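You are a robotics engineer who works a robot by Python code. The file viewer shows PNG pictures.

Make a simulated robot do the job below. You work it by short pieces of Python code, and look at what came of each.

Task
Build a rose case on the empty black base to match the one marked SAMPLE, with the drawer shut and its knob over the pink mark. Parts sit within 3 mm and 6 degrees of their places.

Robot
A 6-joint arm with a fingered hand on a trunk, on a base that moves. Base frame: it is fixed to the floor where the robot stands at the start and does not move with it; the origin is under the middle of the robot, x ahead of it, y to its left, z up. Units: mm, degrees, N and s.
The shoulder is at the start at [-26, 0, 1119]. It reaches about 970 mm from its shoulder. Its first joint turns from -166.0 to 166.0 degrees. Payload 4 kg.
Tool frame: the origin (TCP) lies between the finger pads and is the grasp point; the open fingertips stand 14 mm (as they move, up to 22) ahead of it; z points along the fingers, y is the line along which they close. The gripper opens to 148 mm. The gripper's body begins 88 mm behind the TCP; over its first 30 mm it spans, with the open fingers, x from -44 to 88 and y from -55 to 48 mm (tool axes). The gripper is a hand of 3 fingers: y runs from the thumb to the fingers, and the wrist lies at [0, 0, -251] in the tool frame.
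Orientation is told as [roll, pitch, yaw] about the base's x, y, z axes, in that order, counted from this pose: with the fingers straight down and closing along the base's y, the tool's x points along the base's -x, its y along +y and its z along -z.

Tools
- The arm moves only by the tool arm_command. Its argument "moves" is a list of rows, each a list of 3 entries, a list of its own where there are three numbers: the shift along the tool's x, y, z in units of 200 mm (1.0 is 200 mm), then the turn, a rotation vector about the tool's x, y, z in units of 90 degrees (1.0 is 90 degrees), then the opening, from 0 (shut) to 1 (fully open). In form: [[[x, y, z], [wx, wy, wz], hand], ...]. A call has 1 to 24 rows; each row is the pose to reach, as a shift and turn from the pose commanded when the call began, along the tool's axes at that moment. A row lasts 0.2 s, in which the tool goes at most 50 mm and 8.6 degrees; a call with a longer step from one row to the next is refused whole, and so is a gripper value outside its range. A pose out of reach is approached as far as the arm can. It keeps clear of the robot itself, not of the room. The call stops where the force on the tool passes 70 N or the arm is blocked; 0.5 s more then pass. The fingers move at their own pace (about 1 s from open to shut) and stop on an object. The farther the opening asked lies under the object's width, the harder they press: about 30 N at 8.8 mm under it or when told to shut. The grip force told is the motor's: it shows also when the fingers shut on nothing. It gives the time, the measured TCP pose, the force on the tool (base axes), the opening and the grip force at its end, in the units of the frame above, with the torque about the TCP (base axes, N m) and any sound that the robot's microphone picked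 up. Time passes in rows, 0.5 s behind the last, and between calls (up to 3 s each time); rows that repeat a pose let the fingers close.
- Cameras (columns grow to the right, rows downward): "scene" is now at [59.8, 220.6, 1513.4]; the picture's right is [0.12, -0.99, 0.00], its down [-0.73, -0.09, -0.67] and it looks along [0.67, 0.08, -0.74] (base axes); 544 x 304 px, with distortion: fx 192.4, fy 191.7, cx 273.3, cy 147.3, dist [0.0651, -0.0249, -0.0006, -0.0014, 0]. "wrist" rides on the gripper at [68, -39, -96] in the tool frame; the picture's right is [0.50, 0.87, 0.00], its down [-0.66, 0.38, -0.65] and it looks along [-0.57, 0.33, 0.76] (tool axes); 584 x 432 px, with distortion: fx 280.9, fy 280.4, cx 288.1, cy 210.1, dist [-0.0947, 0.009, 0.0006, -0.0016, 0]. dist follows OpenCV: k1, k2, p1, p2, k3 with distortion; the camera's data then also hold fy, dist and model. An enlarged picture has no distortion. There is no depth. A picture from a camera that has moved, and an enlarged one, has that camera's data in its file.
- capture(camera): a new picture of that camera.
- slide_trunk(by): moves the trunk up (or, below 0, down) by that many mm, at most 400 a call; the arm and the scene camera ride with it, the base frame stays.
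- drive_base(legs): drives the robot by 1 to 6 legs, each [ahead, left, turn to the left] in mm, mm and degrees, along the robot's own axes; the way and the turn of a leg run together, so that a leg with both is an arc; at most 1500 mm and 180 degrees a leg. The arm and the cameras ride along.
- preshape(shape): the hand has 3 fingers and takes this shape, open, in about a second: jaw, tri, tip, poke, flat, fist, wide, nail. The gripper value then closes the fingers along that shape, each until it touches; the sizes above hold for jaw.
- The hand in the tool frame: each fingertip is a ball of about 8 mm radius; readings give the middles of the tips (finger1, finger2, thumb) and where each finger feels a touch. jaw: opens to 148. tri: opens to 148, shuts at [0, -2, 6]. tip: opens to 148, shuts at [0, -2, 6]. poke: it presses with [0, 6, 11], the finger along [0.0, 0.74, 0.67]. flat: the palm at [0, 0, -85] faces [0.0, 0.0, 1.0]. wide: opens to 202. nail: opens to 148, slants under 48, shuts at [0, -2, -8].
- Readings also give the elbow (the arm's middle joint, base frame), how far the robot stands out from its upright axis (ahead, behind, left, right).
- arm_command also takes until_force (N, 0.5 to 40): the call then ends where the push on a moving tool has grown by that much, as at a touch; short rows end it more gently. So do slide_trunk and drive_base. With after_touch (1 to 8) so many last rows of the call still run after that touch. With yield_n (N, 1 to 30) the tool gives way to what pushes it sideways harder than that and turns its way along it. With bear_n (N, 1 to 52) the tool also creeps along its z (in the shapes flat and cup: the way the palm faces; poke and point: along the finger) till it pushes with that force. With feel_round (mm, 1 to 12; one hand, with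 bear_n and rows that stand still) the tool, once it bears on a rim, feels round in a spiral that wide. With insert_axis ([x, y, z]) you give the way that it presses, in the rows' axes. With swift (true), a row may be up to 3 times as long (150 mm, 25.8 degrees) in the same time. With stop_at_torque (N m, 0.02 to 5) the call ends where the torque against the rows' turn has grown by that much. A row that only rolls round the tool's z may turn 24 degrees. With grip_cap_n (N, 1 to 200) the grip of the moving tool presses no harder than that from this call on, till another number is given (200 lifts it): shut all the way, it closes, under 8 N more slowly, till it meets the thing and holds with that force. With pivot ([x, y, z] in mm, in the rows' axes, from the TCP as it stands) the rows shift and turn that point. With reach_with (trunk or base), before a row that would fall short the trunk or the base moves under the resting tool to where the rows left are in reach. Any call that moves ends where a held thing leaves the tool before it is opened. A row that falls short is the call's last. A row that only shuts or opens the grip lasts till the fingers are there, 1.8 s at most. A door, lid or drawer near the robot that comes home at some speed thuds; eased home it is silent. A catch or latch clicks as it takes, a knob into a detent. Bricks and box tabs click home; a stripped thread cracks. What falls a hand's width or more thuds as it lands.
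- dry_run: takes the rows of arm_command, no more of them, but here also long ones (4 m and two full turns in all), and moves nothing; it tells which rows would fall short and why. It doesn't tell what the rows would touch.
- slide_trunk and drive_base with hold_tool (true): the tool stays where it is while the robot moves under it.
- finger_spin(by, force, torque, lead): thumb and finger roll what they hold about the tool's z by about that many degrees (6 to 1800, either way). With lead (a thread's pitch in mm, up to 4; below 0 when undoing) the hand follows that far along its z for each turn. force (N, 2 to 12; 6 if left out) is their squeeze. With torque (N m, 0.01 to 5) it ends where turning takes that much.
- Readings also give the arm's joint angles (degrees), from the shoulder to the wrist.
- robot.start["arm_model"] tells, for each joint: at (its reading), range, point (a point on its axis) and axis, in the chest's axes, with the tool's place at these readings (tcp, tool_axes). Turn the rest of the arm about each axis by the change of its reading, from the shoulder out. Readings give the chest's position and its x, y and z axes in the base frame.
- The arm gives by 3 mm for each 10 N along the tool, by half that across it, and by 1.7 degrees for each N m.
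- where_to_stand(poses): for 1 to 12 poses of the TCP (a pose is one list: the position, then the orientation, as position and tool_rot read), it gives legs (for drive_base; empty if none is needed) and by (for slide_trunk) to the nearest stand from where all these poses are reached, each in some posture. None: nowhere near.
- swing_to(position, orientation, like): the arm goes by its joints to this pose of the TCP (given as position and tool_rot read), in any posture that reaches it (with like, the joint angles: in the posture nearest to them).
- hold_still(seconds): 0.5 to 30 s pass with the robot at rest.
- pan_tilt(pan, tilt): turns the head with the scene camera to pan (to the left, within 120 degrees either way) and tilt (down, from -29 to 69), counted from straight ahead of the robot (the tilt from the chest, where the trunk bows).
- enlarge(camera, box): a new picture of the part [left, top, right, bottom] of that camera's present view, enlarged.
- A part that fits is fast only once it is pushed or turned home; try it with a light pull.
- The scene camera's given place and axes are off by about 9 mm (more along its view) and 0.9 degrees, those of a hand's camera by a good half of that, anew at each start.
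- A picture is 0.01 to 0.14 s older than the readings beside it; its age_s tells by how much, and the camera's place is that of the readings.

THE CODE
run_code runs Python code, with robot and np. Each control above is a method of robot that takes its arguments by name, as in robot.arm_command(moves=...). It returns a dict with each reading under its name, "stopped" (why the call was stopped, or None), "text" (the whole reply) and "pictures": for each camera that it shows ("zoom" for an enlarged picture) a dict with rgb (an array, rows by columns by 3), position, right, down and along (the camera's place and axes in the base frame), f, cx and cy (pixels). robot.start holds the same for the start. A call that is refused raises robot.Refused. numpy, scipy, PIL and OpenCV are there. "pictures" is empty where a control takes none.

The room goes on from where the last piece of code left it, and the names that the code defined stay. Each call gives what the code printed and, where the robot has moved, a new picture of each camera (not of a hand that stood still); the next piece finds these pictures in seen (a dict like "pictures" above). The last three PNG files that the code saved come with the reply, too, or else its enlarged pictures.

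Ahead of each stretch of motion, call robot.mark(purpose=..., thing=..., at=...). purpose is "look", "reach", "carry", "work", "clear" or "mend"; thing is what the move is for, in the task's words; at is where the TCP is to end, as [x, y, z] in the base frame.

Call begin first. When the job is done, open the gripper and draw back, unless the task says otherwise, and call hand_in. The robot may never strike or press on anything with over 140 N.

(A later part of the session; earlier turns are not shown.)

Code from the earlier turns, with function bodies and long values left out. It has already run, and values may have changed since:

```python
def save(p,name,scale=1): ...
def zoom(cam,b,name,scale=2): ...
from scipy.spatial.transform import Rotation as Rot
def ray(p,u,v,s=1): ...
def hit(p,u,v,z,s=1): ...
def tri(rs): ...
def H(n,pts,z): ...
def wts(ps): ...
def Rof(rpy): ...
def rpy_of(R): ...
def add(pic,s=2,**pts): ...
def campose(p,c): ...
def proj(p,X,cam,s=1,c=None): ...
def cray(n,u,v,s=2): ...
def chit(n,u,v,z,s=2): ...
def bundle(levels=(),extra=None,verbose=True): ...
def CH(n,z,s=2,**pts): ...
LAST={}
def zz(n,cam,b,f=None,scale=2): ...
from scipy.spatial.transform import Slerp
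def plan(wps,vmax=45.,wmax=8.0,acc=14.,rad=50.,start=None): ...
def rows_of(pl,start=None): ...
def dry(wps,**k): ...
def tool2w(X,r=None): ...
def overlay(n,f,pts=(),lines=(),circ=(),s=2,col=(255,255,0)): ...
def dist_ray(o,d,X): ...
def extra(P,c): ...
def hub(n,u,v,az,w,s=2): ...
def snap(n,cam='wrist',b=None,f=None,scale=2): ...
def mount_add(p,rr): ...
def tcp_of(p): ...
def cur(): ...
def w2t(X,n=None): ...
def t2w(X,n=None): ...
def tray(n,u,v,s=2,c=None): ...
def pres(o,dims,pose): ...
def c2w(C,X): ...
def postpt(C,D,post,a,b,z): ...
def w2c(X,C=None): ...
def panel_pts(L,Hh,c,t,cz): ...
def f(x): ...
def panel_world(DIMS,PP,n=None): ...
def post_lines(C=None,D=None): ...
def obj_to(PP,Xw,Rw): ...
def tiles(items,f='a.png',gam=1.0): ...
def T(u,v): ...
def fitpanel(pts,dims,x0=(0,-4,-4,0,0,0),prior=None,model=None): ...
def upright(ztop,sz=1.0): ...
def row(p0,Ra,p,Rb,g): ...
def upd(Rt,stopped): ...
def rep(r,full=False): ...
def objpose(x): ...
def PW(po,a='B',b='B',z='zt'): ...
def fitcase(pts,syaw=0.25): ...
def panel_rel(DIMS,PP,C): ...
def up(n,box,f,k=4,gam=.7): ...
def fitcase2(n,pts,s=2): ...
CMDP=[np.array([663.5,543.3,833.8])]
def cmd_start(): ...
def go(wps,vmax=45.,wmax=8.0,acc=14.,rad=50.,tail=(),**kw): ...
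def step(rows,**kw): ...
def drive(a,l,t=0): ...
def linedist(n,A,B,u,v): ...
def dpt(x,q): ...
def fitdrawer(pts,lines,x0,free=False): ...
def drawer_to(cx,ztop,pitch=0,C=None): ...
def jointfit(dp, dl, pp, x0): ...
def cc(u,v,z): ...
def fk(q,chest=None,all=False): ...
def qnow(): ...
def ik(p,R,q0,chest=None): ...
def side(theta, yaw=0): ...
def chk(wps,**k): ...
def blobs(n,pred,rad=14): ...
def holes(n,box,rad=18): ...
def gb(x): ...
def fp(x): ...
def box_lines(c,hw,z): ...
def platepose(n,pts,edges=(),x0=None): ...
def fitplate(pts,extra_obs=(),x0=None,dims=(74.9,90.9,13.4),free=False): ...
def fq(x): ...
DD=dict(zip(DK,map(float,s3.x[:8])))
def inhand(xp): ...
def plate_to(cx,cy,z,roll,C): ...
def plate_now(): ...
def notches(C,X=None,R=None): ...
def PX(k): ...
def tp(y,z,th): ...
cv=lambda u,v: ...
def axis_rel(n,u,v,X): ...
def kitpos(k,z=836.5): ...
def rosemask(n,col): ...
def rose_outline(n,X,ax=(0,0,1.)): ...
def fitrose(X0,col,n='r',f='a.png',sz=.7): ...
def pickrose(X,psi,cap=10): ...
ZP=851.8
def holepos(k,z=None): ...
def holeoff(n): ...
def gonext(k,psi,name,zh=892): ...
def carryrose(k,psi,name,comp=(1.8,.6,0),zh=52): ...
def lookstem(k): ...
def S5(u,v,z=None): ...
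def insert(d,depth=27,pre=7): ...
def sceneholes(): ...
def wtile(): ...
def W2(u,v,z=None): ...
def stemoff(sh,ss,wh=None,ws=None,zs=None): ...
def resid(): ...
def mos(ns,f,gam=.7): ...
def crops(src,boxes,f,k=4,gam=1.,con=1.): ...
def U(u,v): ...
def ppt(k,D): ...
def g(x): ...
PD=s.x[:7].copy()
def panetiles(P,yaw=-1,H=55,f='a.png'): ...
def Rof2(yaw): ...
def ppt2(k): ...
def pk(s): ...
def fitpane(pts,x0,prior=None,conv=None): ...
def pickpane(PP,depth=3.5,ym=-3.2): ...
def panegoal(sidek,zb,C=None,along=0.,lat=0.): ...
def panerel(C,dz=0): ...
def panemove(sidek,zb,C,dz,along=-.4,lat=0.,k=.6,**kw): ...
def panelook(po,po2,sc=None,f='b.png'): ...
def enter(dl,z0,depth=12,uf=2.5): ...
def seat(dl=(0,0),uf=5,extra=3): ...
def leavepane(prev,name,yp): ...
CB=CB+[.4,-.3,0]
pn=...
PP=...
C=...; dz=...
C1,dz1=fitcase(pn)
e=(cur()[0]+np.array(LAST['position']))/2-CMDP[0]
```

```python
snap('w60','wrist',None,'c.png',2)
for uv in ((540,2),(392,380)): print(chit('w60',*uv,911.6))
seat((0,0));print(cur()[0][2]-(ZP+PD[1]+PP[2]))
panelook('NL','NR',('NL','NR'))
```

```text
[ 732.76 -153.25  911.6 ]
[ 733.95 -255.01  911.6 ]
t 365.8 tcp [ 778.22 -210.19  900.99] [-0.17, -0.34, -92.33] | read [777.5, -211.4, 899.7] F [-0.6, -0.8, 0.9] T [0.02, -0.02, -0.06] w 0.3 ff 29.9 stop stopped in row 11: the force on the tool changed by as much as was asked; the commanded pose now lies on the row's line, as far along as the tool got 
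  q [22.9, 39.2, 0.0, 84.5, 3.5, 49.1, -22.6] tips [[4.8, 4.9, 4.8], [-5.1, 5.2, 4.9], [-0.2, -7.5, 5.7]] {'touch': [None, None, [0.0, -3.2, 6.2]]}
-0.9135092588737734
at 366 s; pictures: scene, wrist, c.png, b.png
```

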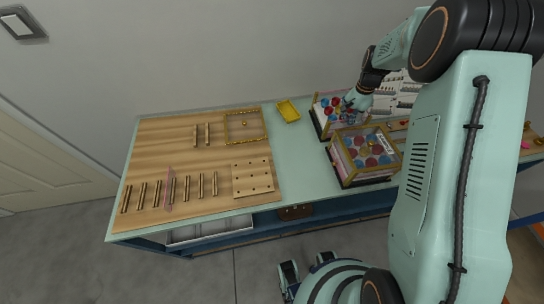

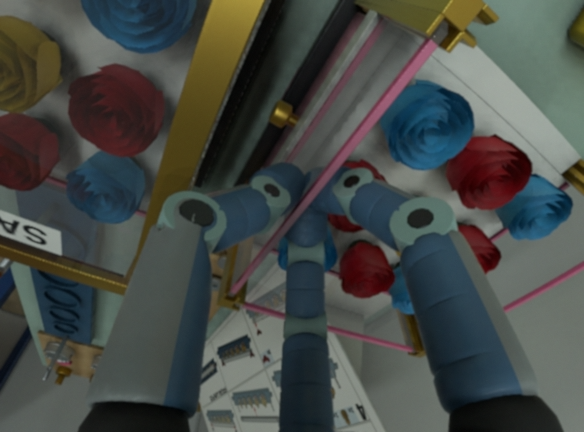

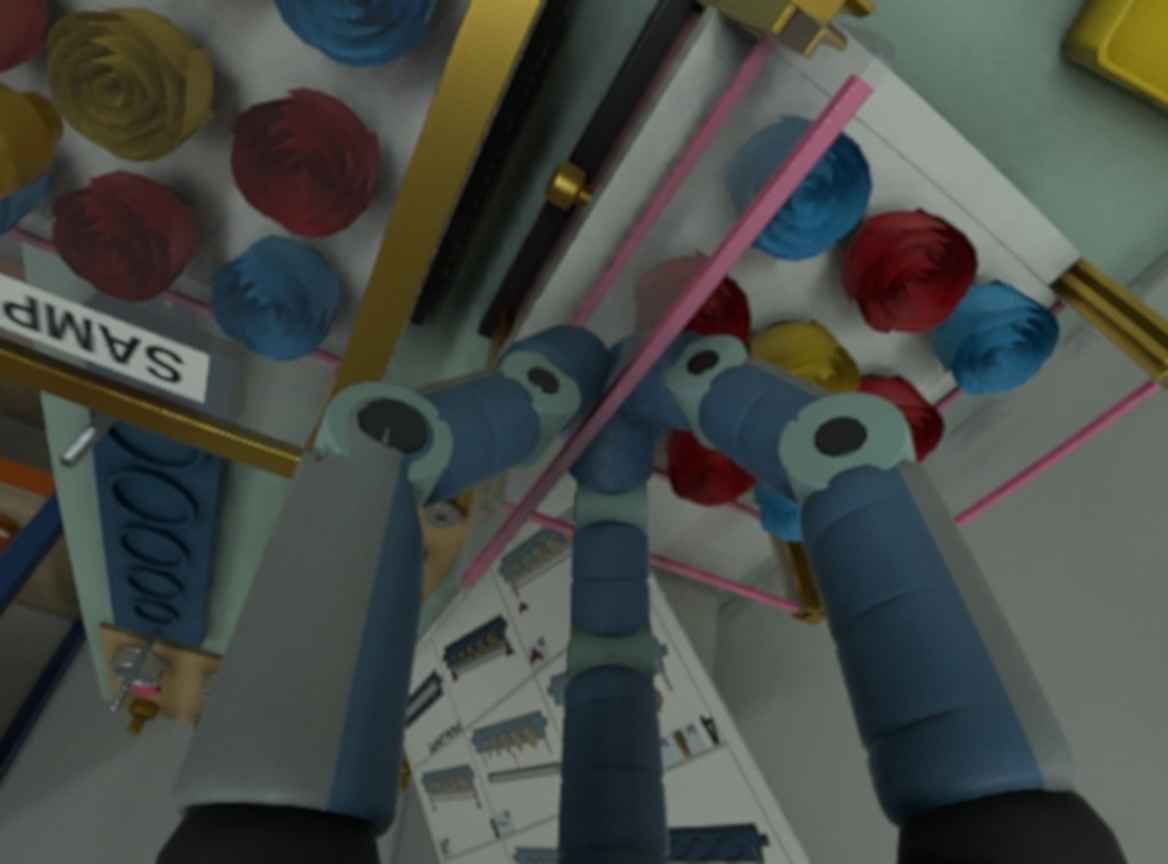

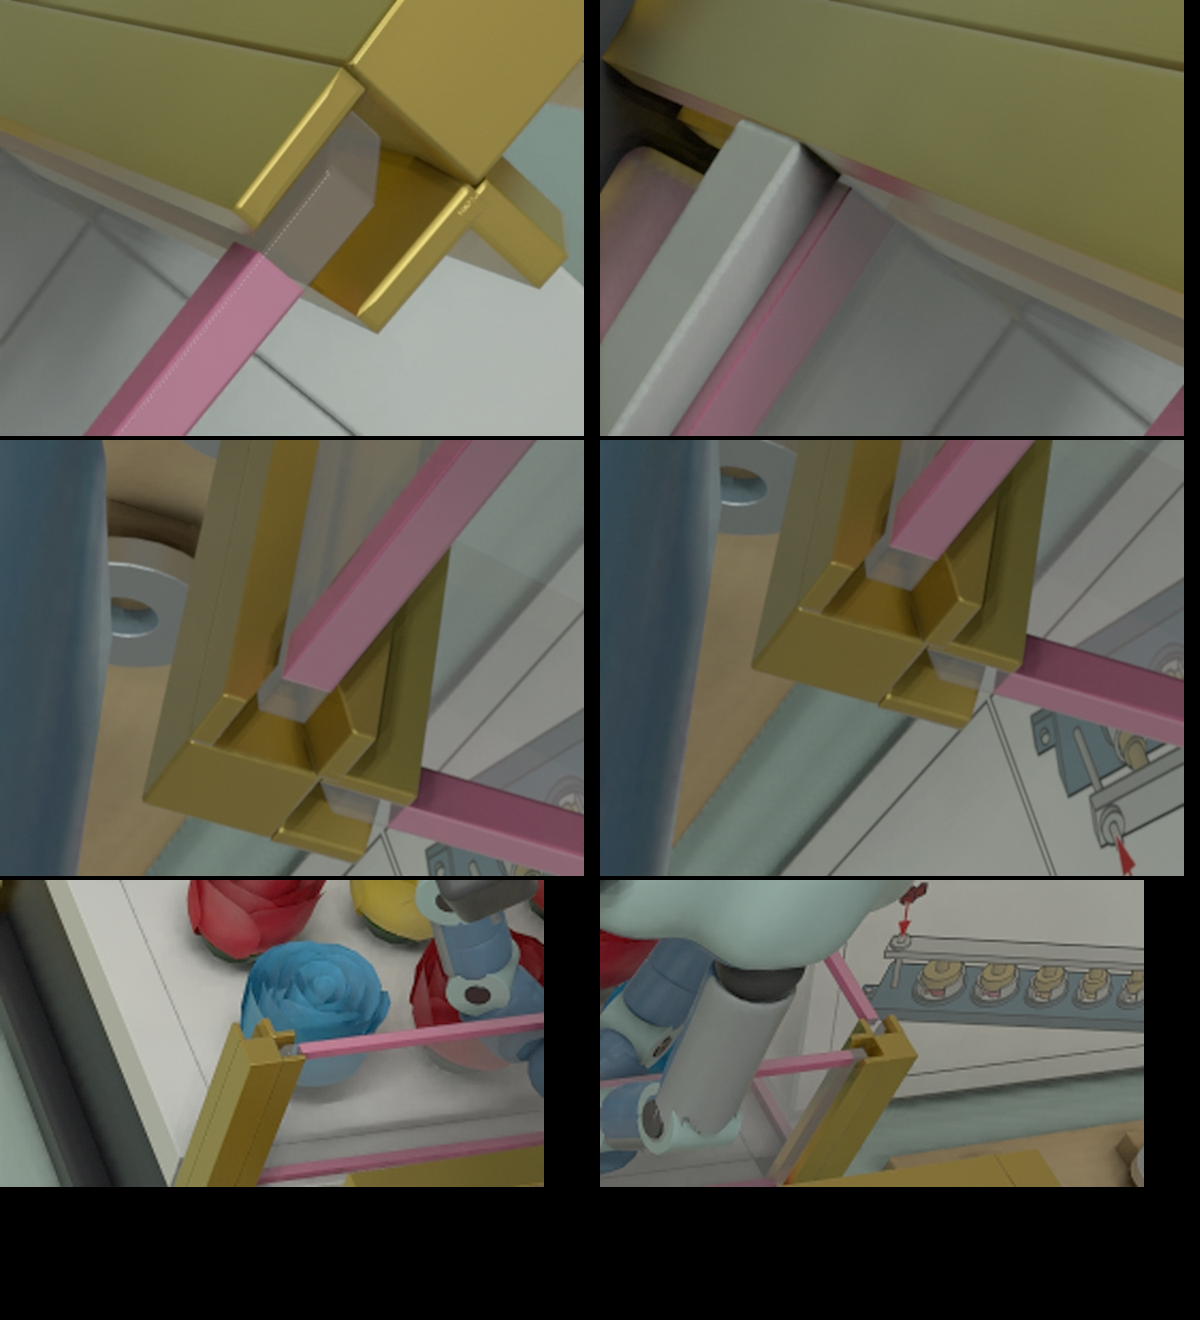

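```python
def leavepane(prev,name,yp,o=(20,22,26)):
    p,R0_=cur()
    robot.mark(purpose='clear',thing=prev,at=(p+[0,0,24]).round().tolist())
    step([([0,0,0],o[0]),([0,0,6],o[1]),([0,0,24],o[2])])
    robot.mark(purpose='reach',thing=name,at=[662,yp+3,839])
    p=cur()[0];R1=Rof([0,0,-.9]);Rm=Slerp([0,1],Rot.from_matrix([R0_,R1]))([.55]).as_matrix()[0]
    wps=[(p+[0,0,34],None,None),([740,140,955],Rm,30),([666,yp-22,922],R1,None),([662,yp+3,872],None,None)]
    if chk(wps,rad=40):
        go(wps,rad=40);panetiles([662,yp,842])
leavepane('clear pane (near side)','clear pane (left side)',494.5,(14,14,18))
```

```text
t 367.5 tcp [ 777.52 -211.75  924.94] [-0.16, -0.47, -92.41] | read [777.8, -210.3, 924.2] F [0.0, -0.3, 0.6] T [-0.01, -0.02, 0.0] w 18.2 ff 0.0 stop None 
  q [23.1, 37.1, 0.0, 84.2, 3.4, 51.5, -22.5] tips [[15.5, 8.1, 6.1], [-15.7, 8.6, 6.1], [-0.3, -16.2, 5.9]] {}
20 rows; min [-49.19  24.5   66.67  -7.27  46.95 -37.22] max [ 23.06  52.57 100.71   3.27  57.05 -22.28] end [-49.19  52.57  66.67  -7.27  55.77 -35.93] err 0.0 maxstep [5.11 4.44 6.36 0.91 2.74 2.02]
t 372.0 tcp [660.79 495.54 873.94] [0.22, 0.01, -1.21] | read [661.2, 495.7, 873.8] F [0.4, -0.5, -0.3] T [-0.01, 0.02, 0.0] w 27.8 ff 0.1 stop None 
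  q [-49.1, 51.9, 0.0, 67.5, -7.2, 55.5, -35.8] tips [[19.2, 10.9, 6.1], [-19.3, 11.3, 6.3], [0.5, -23.0, 6.2]] {}
  err [-1.21 -1.96  1.94]
at 372 s; pictures: scene, wrist, a.png
```

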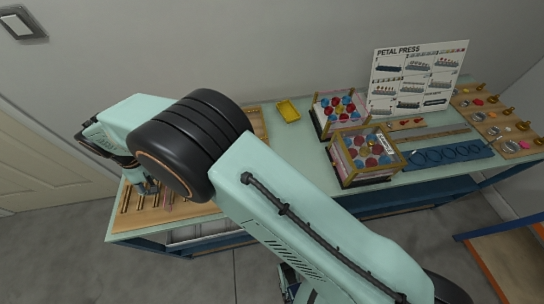

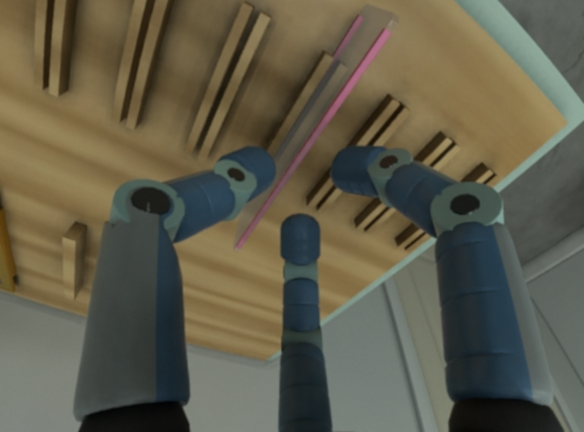

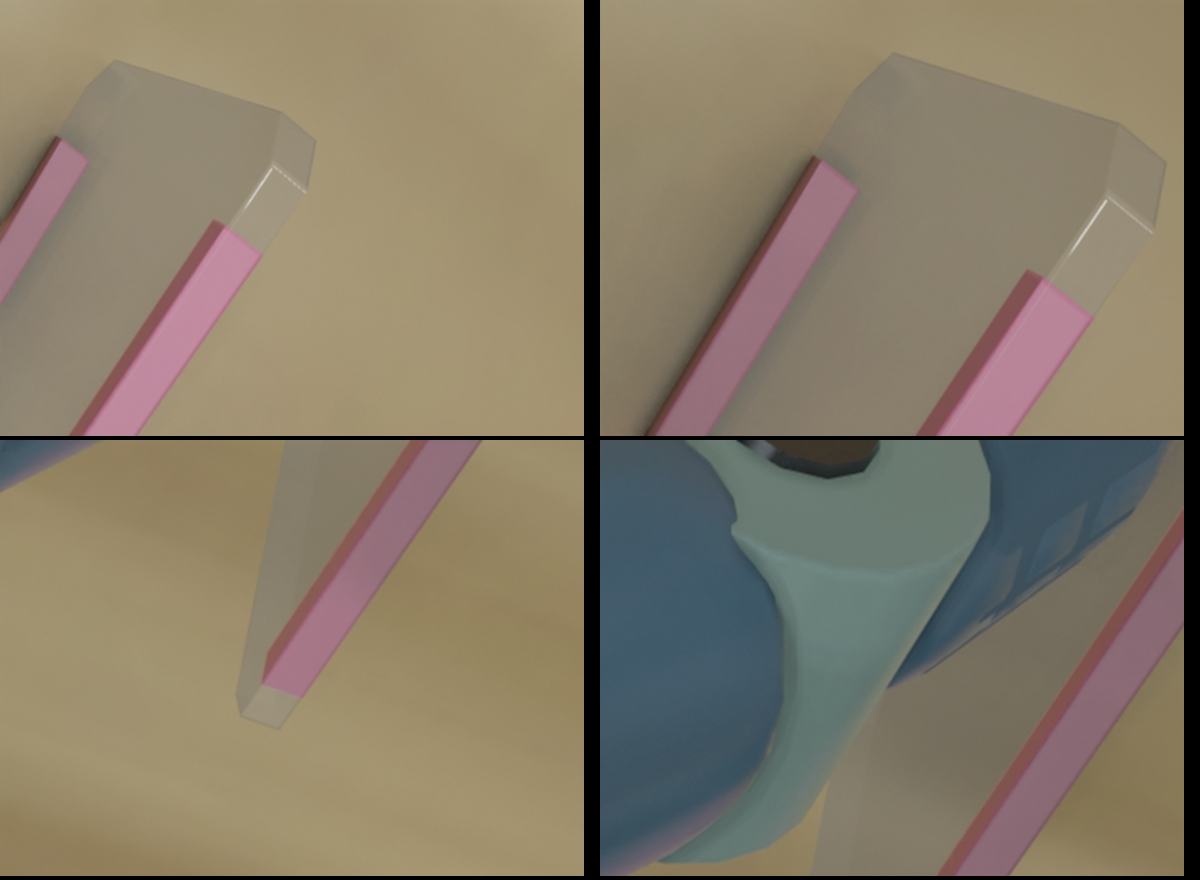

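```python
PP=fitpane({'cn-':(1109,194),'cn+':(1154,231),'dn-':(1119,123),'dn+':(1167,162),'en-':(894,53),'un-':(1029,269),'tn-':(1046,277),'tn+':(1093,318),'bn-':(815,156),'vn+':(858,191),
 'tf-':(261,683),'tf+':(301,697),'cf-':(240,716),'cf+':(279,730)},[-2,-1,32,0,0,0],upright(842.5,1.5))
Xw,Rw=objpose(PP);print(Xw,rpy_of(Rw))
assert np.linalg.norm(Xw-[662,494.5,842.5])<6
pickpane(PP,depth=3.,ym=-2.8)
panetiles(objpose(PP*0+[0,-3.2,-3.5,0,0,0])[0])
```

```text
pose [-3.49 -1.75 32.18  0.07  0.06 -0.27] sd [0.03 0.05 0.11 0.11 0.07 0.04] rms 0.99
[664.24 493.84 841.75] [ 0.15  0.07 -0.93]
t 374.5 tcp [663.53 496.75 839.19] [0.18, -0.06, -0.64] | read [663.2, 499.0, 838.6] F [0.2, 0.3, -0.4] T [-0.04, 0.01, 0.0] w 1.0 ff 29.9 stop None 
  q [-48.6, 55.6, 0.0, 66.3, -7.4, 53.0, -36.4] tips [[5.9, 5.6, 5.7], [-6.4, 5.3, 4.6], [0.2, -10.0, 6.1]] {'touch': [[3.1, 0.6, 5.7], [-4.5, 1.6, 4.9], [0.2, -4.7, 7.1]]}
  err [-0.76  0.11  0.44]
at 374 s; pictures: scene, wrist, a.png
```

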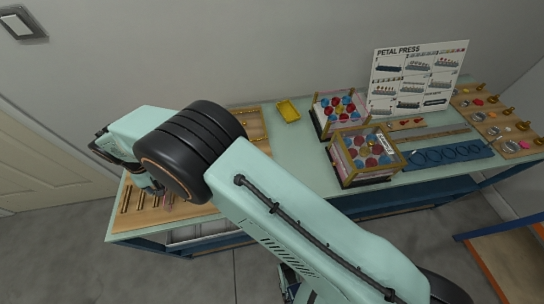

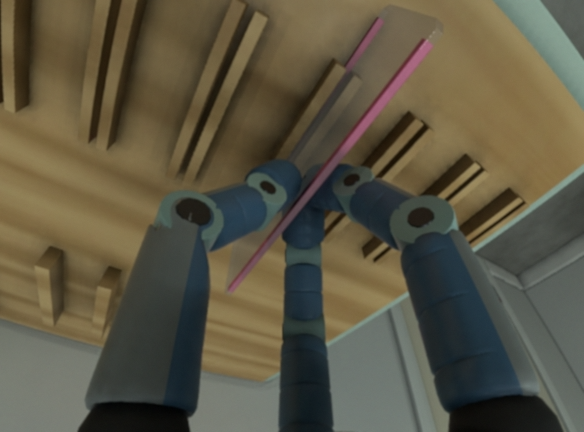

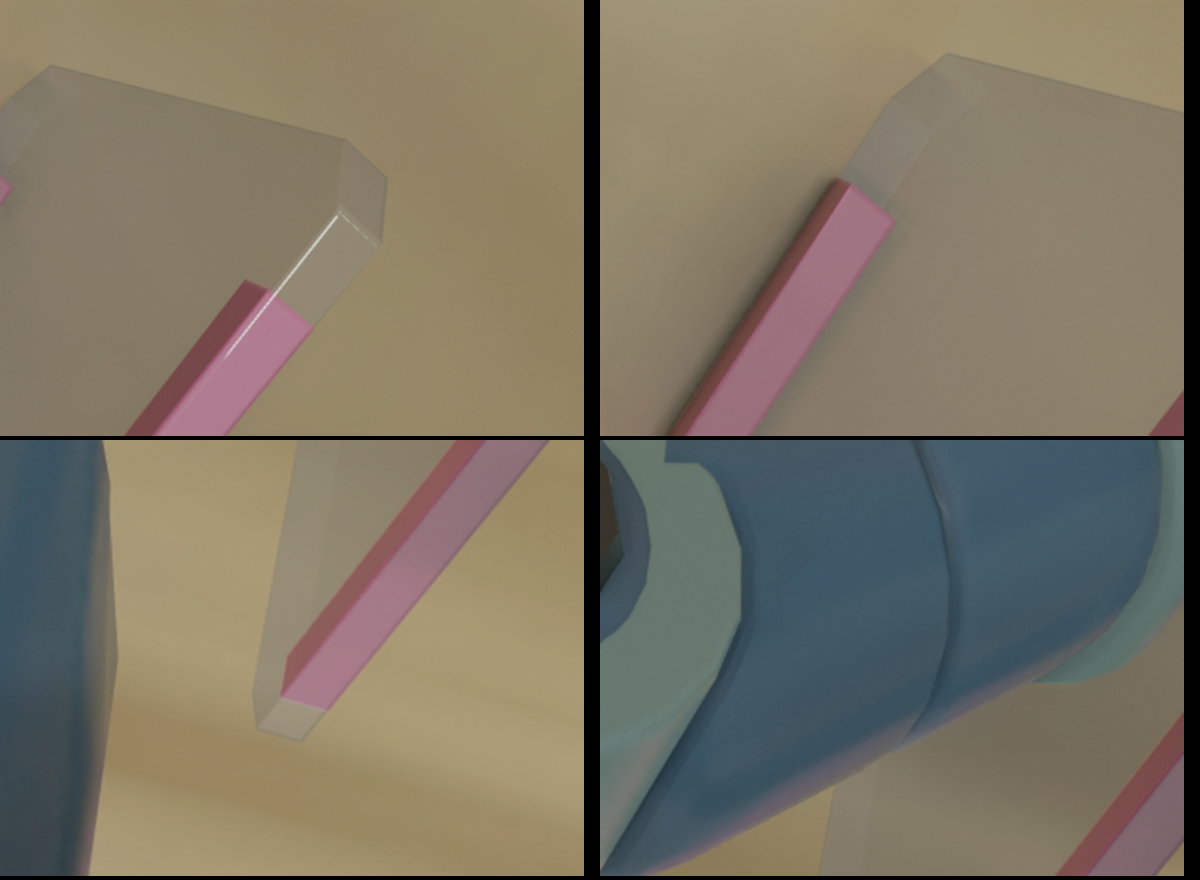

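```python
PP=fitpane({'cn-':(340,209),'cn+':(380,245),'dn-':(346,139),'dn+':(388,178),'en-':(947,53),'fn-':(890,101),'un-':(246,280),'tn-':(269,289),'tn+':(313,329),'bn-':(838,178),'vn+':(895,222),
 'tf-':(280,696),'tf+':(327,710),'cf-':(257,729),'cf+':(302,741)},[0,-3,-4,0,0,0],upright(842.5,1.5))
PP=PP+[0,.7,-.8,0,0,0];PP[3]=0
CB=CB+[.2,.5,0]
pg,Rg=panegoal('L',DD['zt']+6.5,along=-.4);print(pg,rpy_of(Rg))
p=cur()[0]
wps=[(np.r_[p[:2],915],None,None),([790,170,976],None,None),([pg[0]-3,pg[1]+22,984],Rg,None),(pg,None,None)]
if chk(wps,rad=32):
    robot.mark(purpose='carry',thing='clear pane (left side)',at=(pg-[0,0,62]).round().tolist())
    go(wps,rad=32)
    panelook('NL','FR',('NL','FL'))
```

```text
pose [-0.93 -1.96 -4.01  0.83  0.09  0.21] sd [0.04 0.05 0.08 0.08 0.05 0.04] rms 0.86
[ 864.79 -127.68  964.55] [-0.   -0.09 -1.84]
19 rows; min [ -49.09   30.96   65.49   -7.3    53.77 -101.87] max [ 13.1   54.22  86.23   2.01  64.79 -36.36] end [  13.1    42.38   65.49    2.01   64.33 -101.87] err 0.0 maxstep [4.59 3.9  5.09 0.76 2.51 4.95]
t 378.8 tcp [ 865.87 -128.55  967.23] [0.26, -0.21, -1.66] | read [866.9, -127.5, 967.9] F [0.2, -0.4, -1.5] T [0.0, 0.02, 0.03] w 1.5 ff 30.2 stop None 
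  q [13.2, 42.6, 0.0, 64.6, 2.2, 65.0, -102.3] tips [[4.9, 5.1, 4.7], [-4.9, 4.8, 4.1], [-0.1, -8.0, 5.7]] {'touch': [None, None, [0.1, -2.3, 5.0]]}
  err [ 1.08 -0.86  2.68]
at 379 s; pictures: scene, wrist, b.png
```

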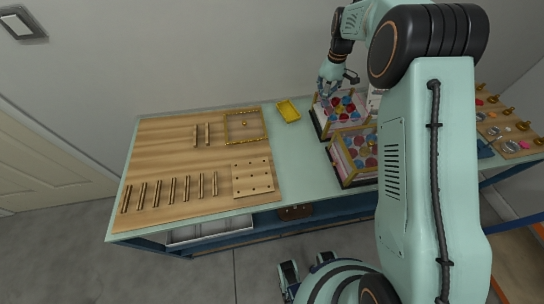

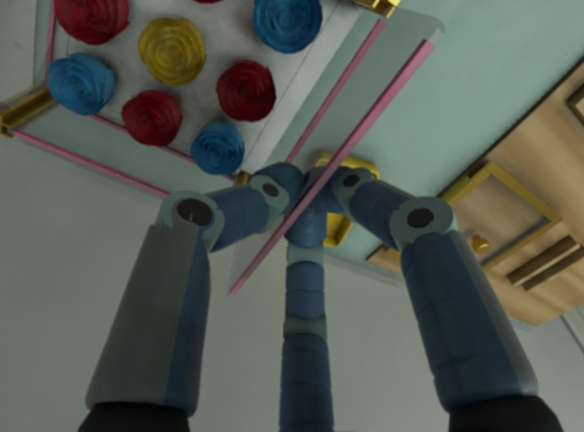

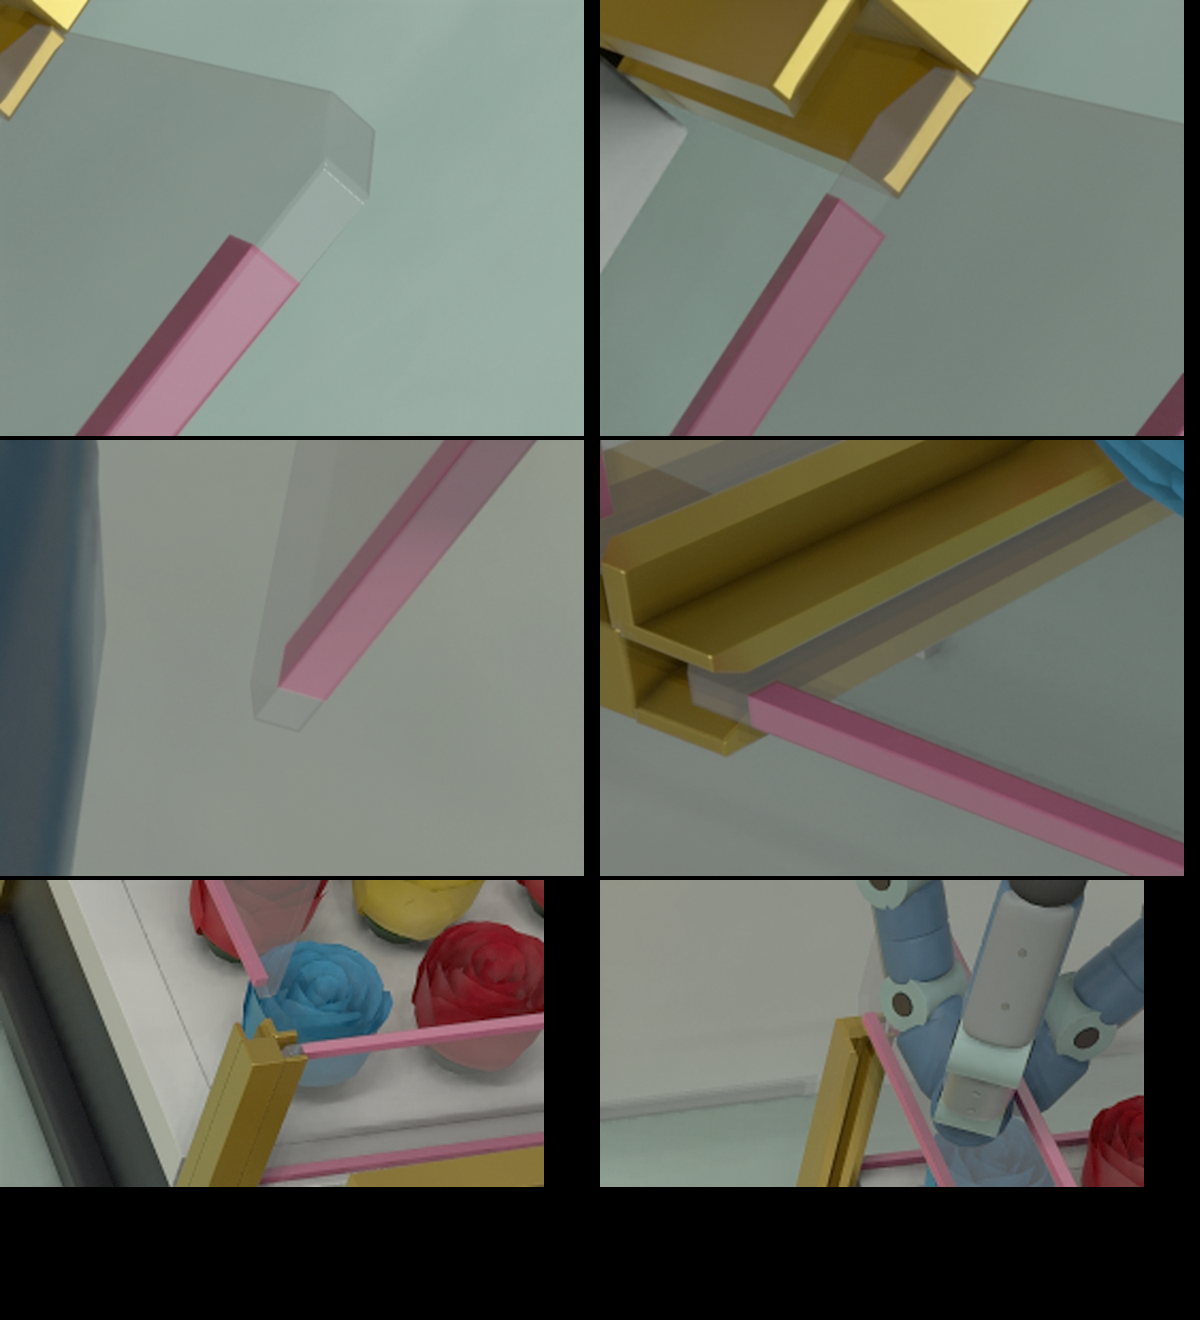

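```python
PP=fitpane({'cn-':(326,161),'cn+':(367,197),'dn-':(332,92),'dn+':(375,130),'un-':(231,235),'tn-':(254,245),'tn+':(299,284),'en-':(939,67),'fn-':(881,115),'bn-':(828,195),'vn-':(839,199),'vn+':(885,237),
 'tf-':(278,686),'tf+':(325,700),'uf-':(286,645),'cf-':(254,719),'cf+':(299,731)},PP)
pn={('NL','W','I','zt'):(773,89),('NL','W','0','zt'):(899,198),('NL','B','0','zt'):(977,80)}
C,dz=fitcase({**pn,('FR','B','B','zt'):(617,630),('FR','I','W','zt'):(714,657),('FR','0','W','zt'):(725,756),('FR','0','B','zt'):(636,722),('FR','W','I','zt'):(626,570)},syaw=1.)
Q=panerel(C,dz)
panemove('L',2.8,C,dz)
panelook('NL','FR',('NL','FL'))
```

```text
pose [-0.91 -1.34 -5.19 -0.18 -0.01 -0.33] sd [0.04 0.05 0.08 0.09 0.06 0.04] rms 1.0
case off [-0.62, -1.52, -0.11, -0.1] rms 0.99
bottom near,bottom far,top near,top far (case frame, z over post tops)
 [[-79.93  85.77   9.35]
 [ 84.14  88.12   9.98]
 [-80.14  85.34  64.26]
 [ 83.94  87.69  64.9 ]]
d [-0.56 -0.79 -5.06] w [-0.44  0.24 -0.82] e [ 1.6  -0.34  3.01]
t 379.4 tcp [ 863.73 -129.29  961.11] [-0.33, -0.11, -2.54] | read [865.4, -129.5, 959.1] F [-0.2, 0.7, -0.7] T [0.01, -0.02, 0.02] w 1.5 ff 29.9 stop None 
  q [13.2, 42.9, 0.0, 65.3, 1.6, 64.1, -101.1] tips [[4.9, 5.1, 4.7], [-4.9, 4.8, 4.1], [-0.1, -8.0, 5.7]] {'touch': [None, None, [0.0, -3.0, 4.9]]}
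at 379 s; pictures: scene, wrist, b.png
```

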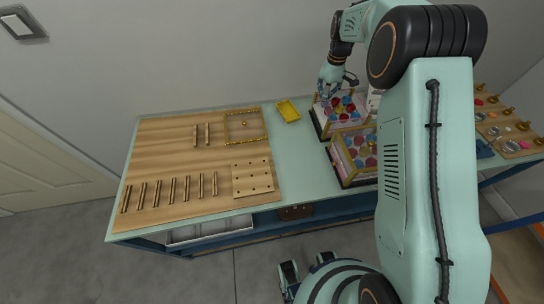

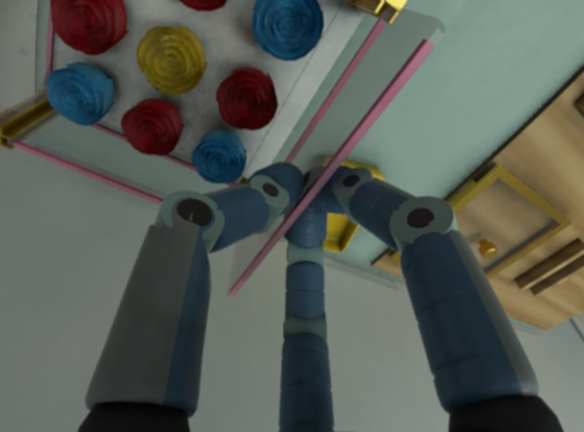

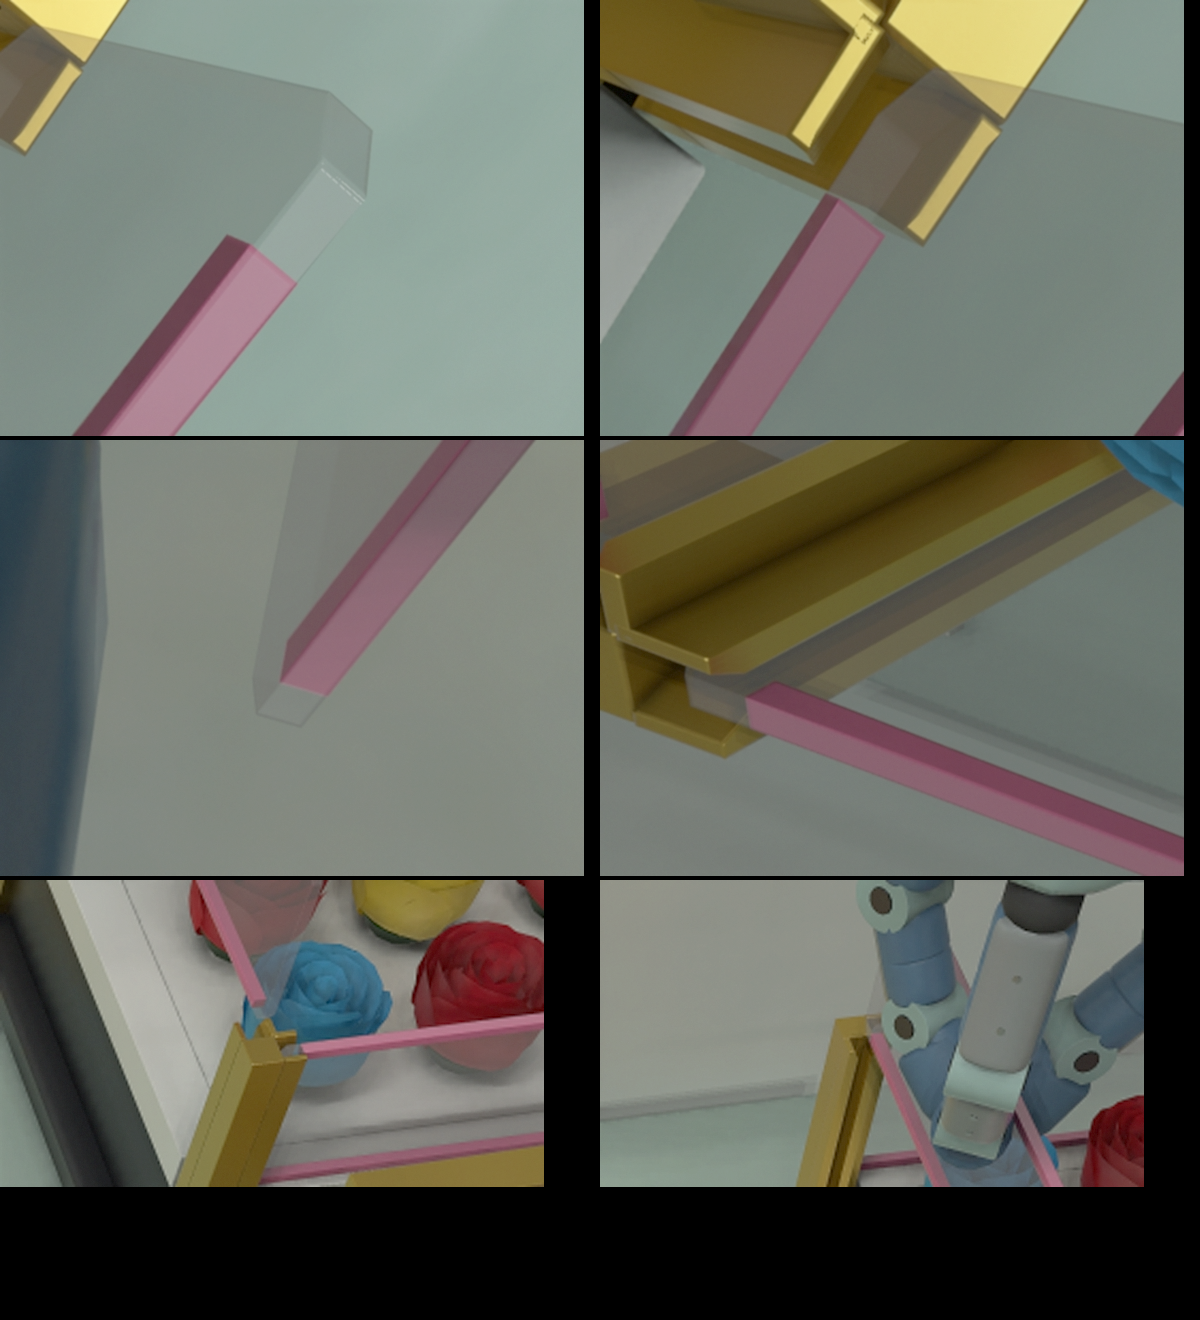

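```python
PP=fitpane({'cn-':(324,161),'cn+':(365,197),'dn-':(329,92),'dn+':(373,130),'un-':(228,235),'tn-':(251,245),'tn+':(297,284),'en-':(938,67),'fn-':(880,115),'bn-':(827,195),'vn-':(838,199),'vn+':(884,237),
 'tf-':(280,681),'tf+':(327,695),'uf-':(288,640),'cf-':(256,714),'cf+':(301,726)},PP)
pn={('NL','W','I','zt'):(790,135),('NL','W','0','zt'):(924,246),('NL','B','0','zt'):(1005,124),('NL','B','B','zt'):(884,24)}
C,dz=fitcase({**pn,('FR','B','B','zt'):(613,634),('FR','I','W','zt'):(710,660),('FR','0','W','zt'):(723,758),('FR','0','B','zt'):(634,725),('FR','W','I','zt'):(621,574)},syaw=1.)
Q=panerel(C,dz)
C1,dz1=fitcase(pn);Q1=panerel(C1,dz1)
e=(cur()[0]+np.array(LAST['position']))/2-CMDP[0];print(e)
crops('b.png',[(205,965,325,1085),(810,980,930,1100)],'c.png',5)
```

```text
pose [-0.9  -1.33 -5.18 -0.16 -0.02 -0.33] sd [0.04 0.05 0.08 0.08 0.06 0.04] rms 1.0
case off [-1.24, -0.96, 0.55, 0.0] rms 1.19
bottom near,bottom far,top near,top far (case frame, z over post tops)
 [[-81.36  85.28   2.69]
 [ 82.73  84.81   3.06]
 [-81.49  85.44  57.6 ]
 [ 82.61  84.97  57.98]]
case off [-1.13, -1.17, 1.4, 0.03] rms 1.01
bottom near,bottom far,top near,top far (case frame, z over post tops)
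 [[-81.44  85.52   1.85]
 [ 82.65  84.97   2.22]
 [-81.57  85.68  56.76]
 [ 82.53  85.14  57.14]]
[-0.   -0.65 -0.24]
at 379 s; pictures: c.png
```

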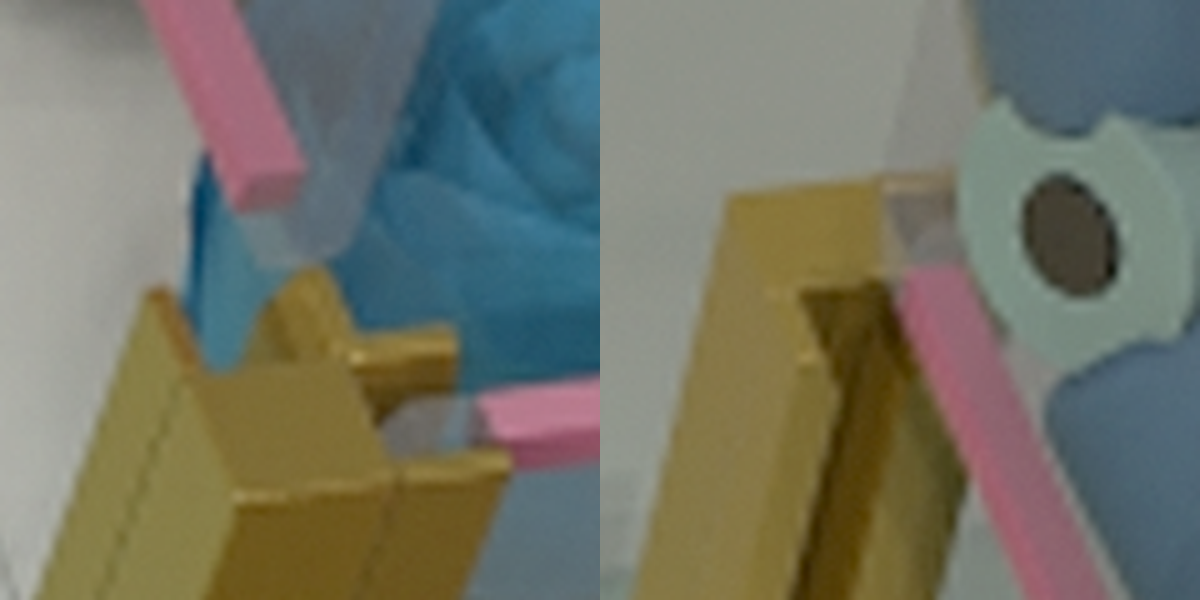

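```python
enter((-.25,.65),2.8,12)
panelook('NL','FR',('NL','FL'))
```

```text
t 381.2 tcp [ 864.78 -127.93  940.69] [-0.34, -0.02, -2.55] | read [864.3, -126.6, 942.6] F [0.7, -0.7, -0.9] T [0.0, 0.01, 0.02] w 1.5 ff 30.4 stop None 
  q [13.0, 44.0, 0.0, 66.2, 1.6, 61.9, -101.0] tips [[4.9, 5.1, 4.7], [-4.9, 4.8, 4.1], [-0.1, -8.0, 5.7]] {'touch': [None, None, [-0.6, -3.2, 4.6]]}
at 381 s; pictures: scene, wrist, b.png
```

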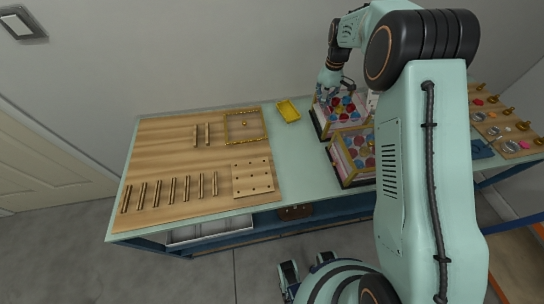

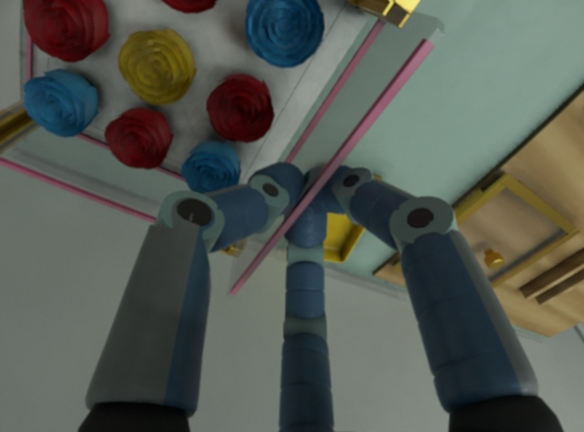

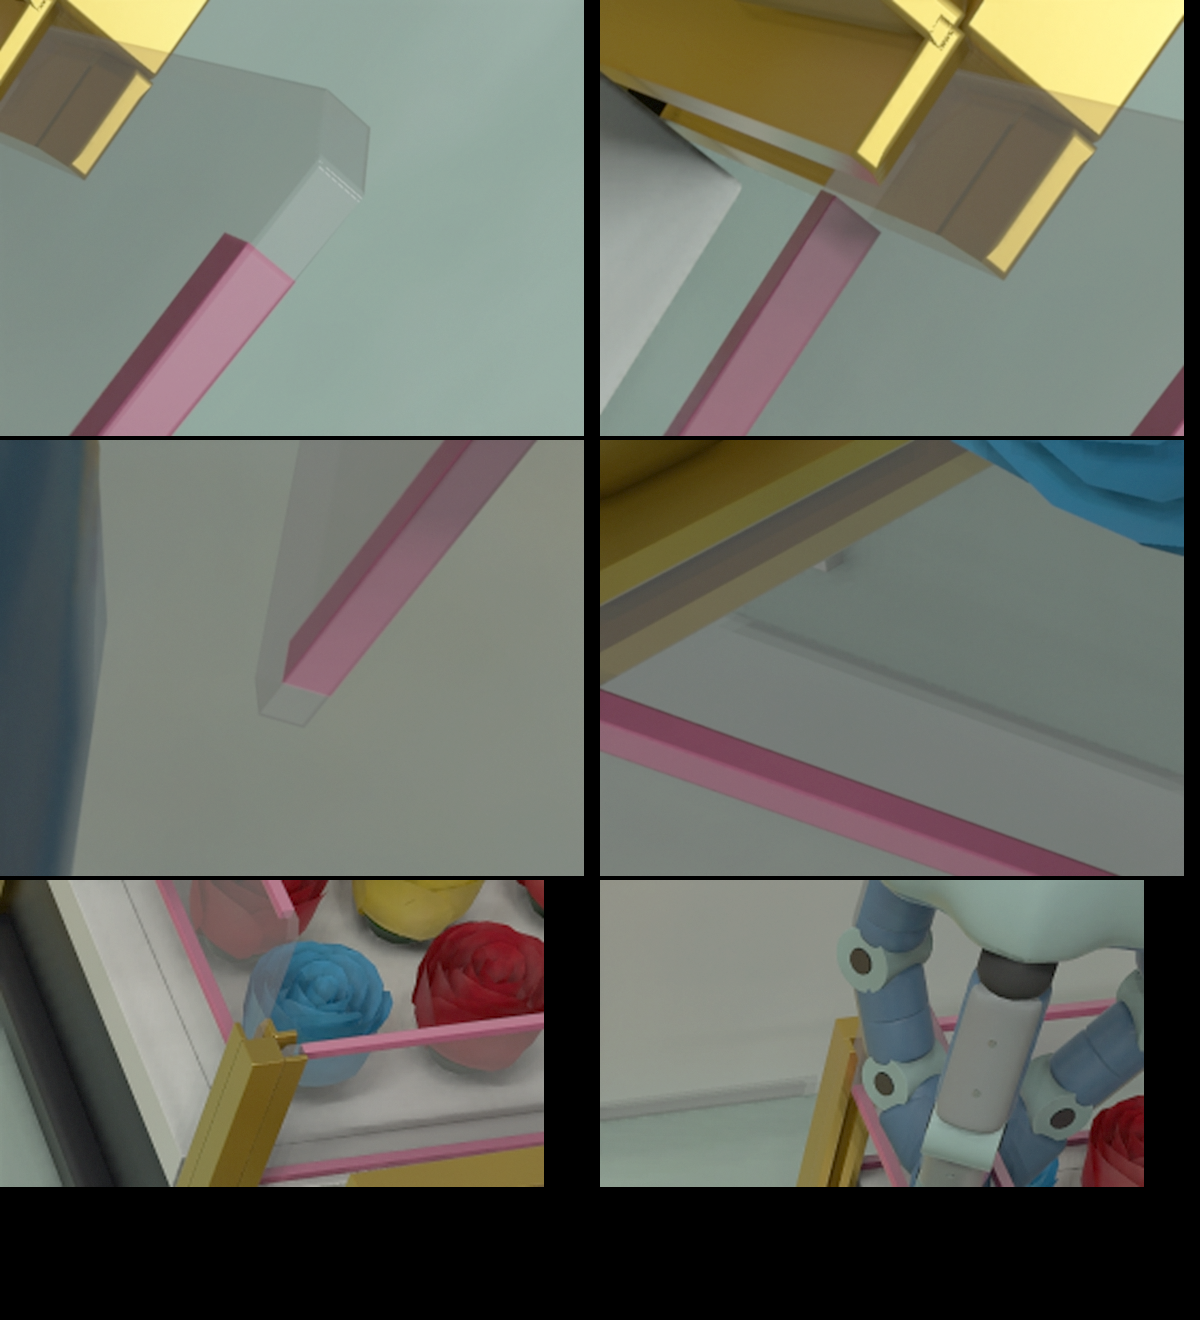

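```python
seat((0,-.2),extra=4);print(cur()[0][2]-(ZP+PD[1]+PP[2]))
panelook('NL','FL',('NL','FL'))
tiles([('l1','scene',[919,199,805],32),('l2','wrist',[919,199,805],90),('l3','scene',[919,199,812],8),('l4','wrist',[919,199,812],25)],'a.png',.8)
```

```text
t 384.1 tcp [ 864.52 -126.51  899.73] [-0.36, -0.06, -2.52] | read [863.3, -128.1, 900.1] F [1.2, -0.8, 0.1] T [-0.01, 0.01, 0.0] w 1.5 ff 29.7 stop stopped in row 11: the force on the tool changed by as much as was asked; the commanded pose now lies on the row's line, as far along as the tool got 
  q [12.9, 47.0, 0.0, 67.6, 1.7, 57.5, -101.0] tips [[4.9, 5.1, 4.7], [-4.9, 4.8, 4.1], [-0.1, -8.0, 5.7]] {'touch': [None, None, [-1.0, -2.1, 5.3]]}
-1.8110939277438547
at 384 s; pictures: scene, wrist, b.png, a.png
```

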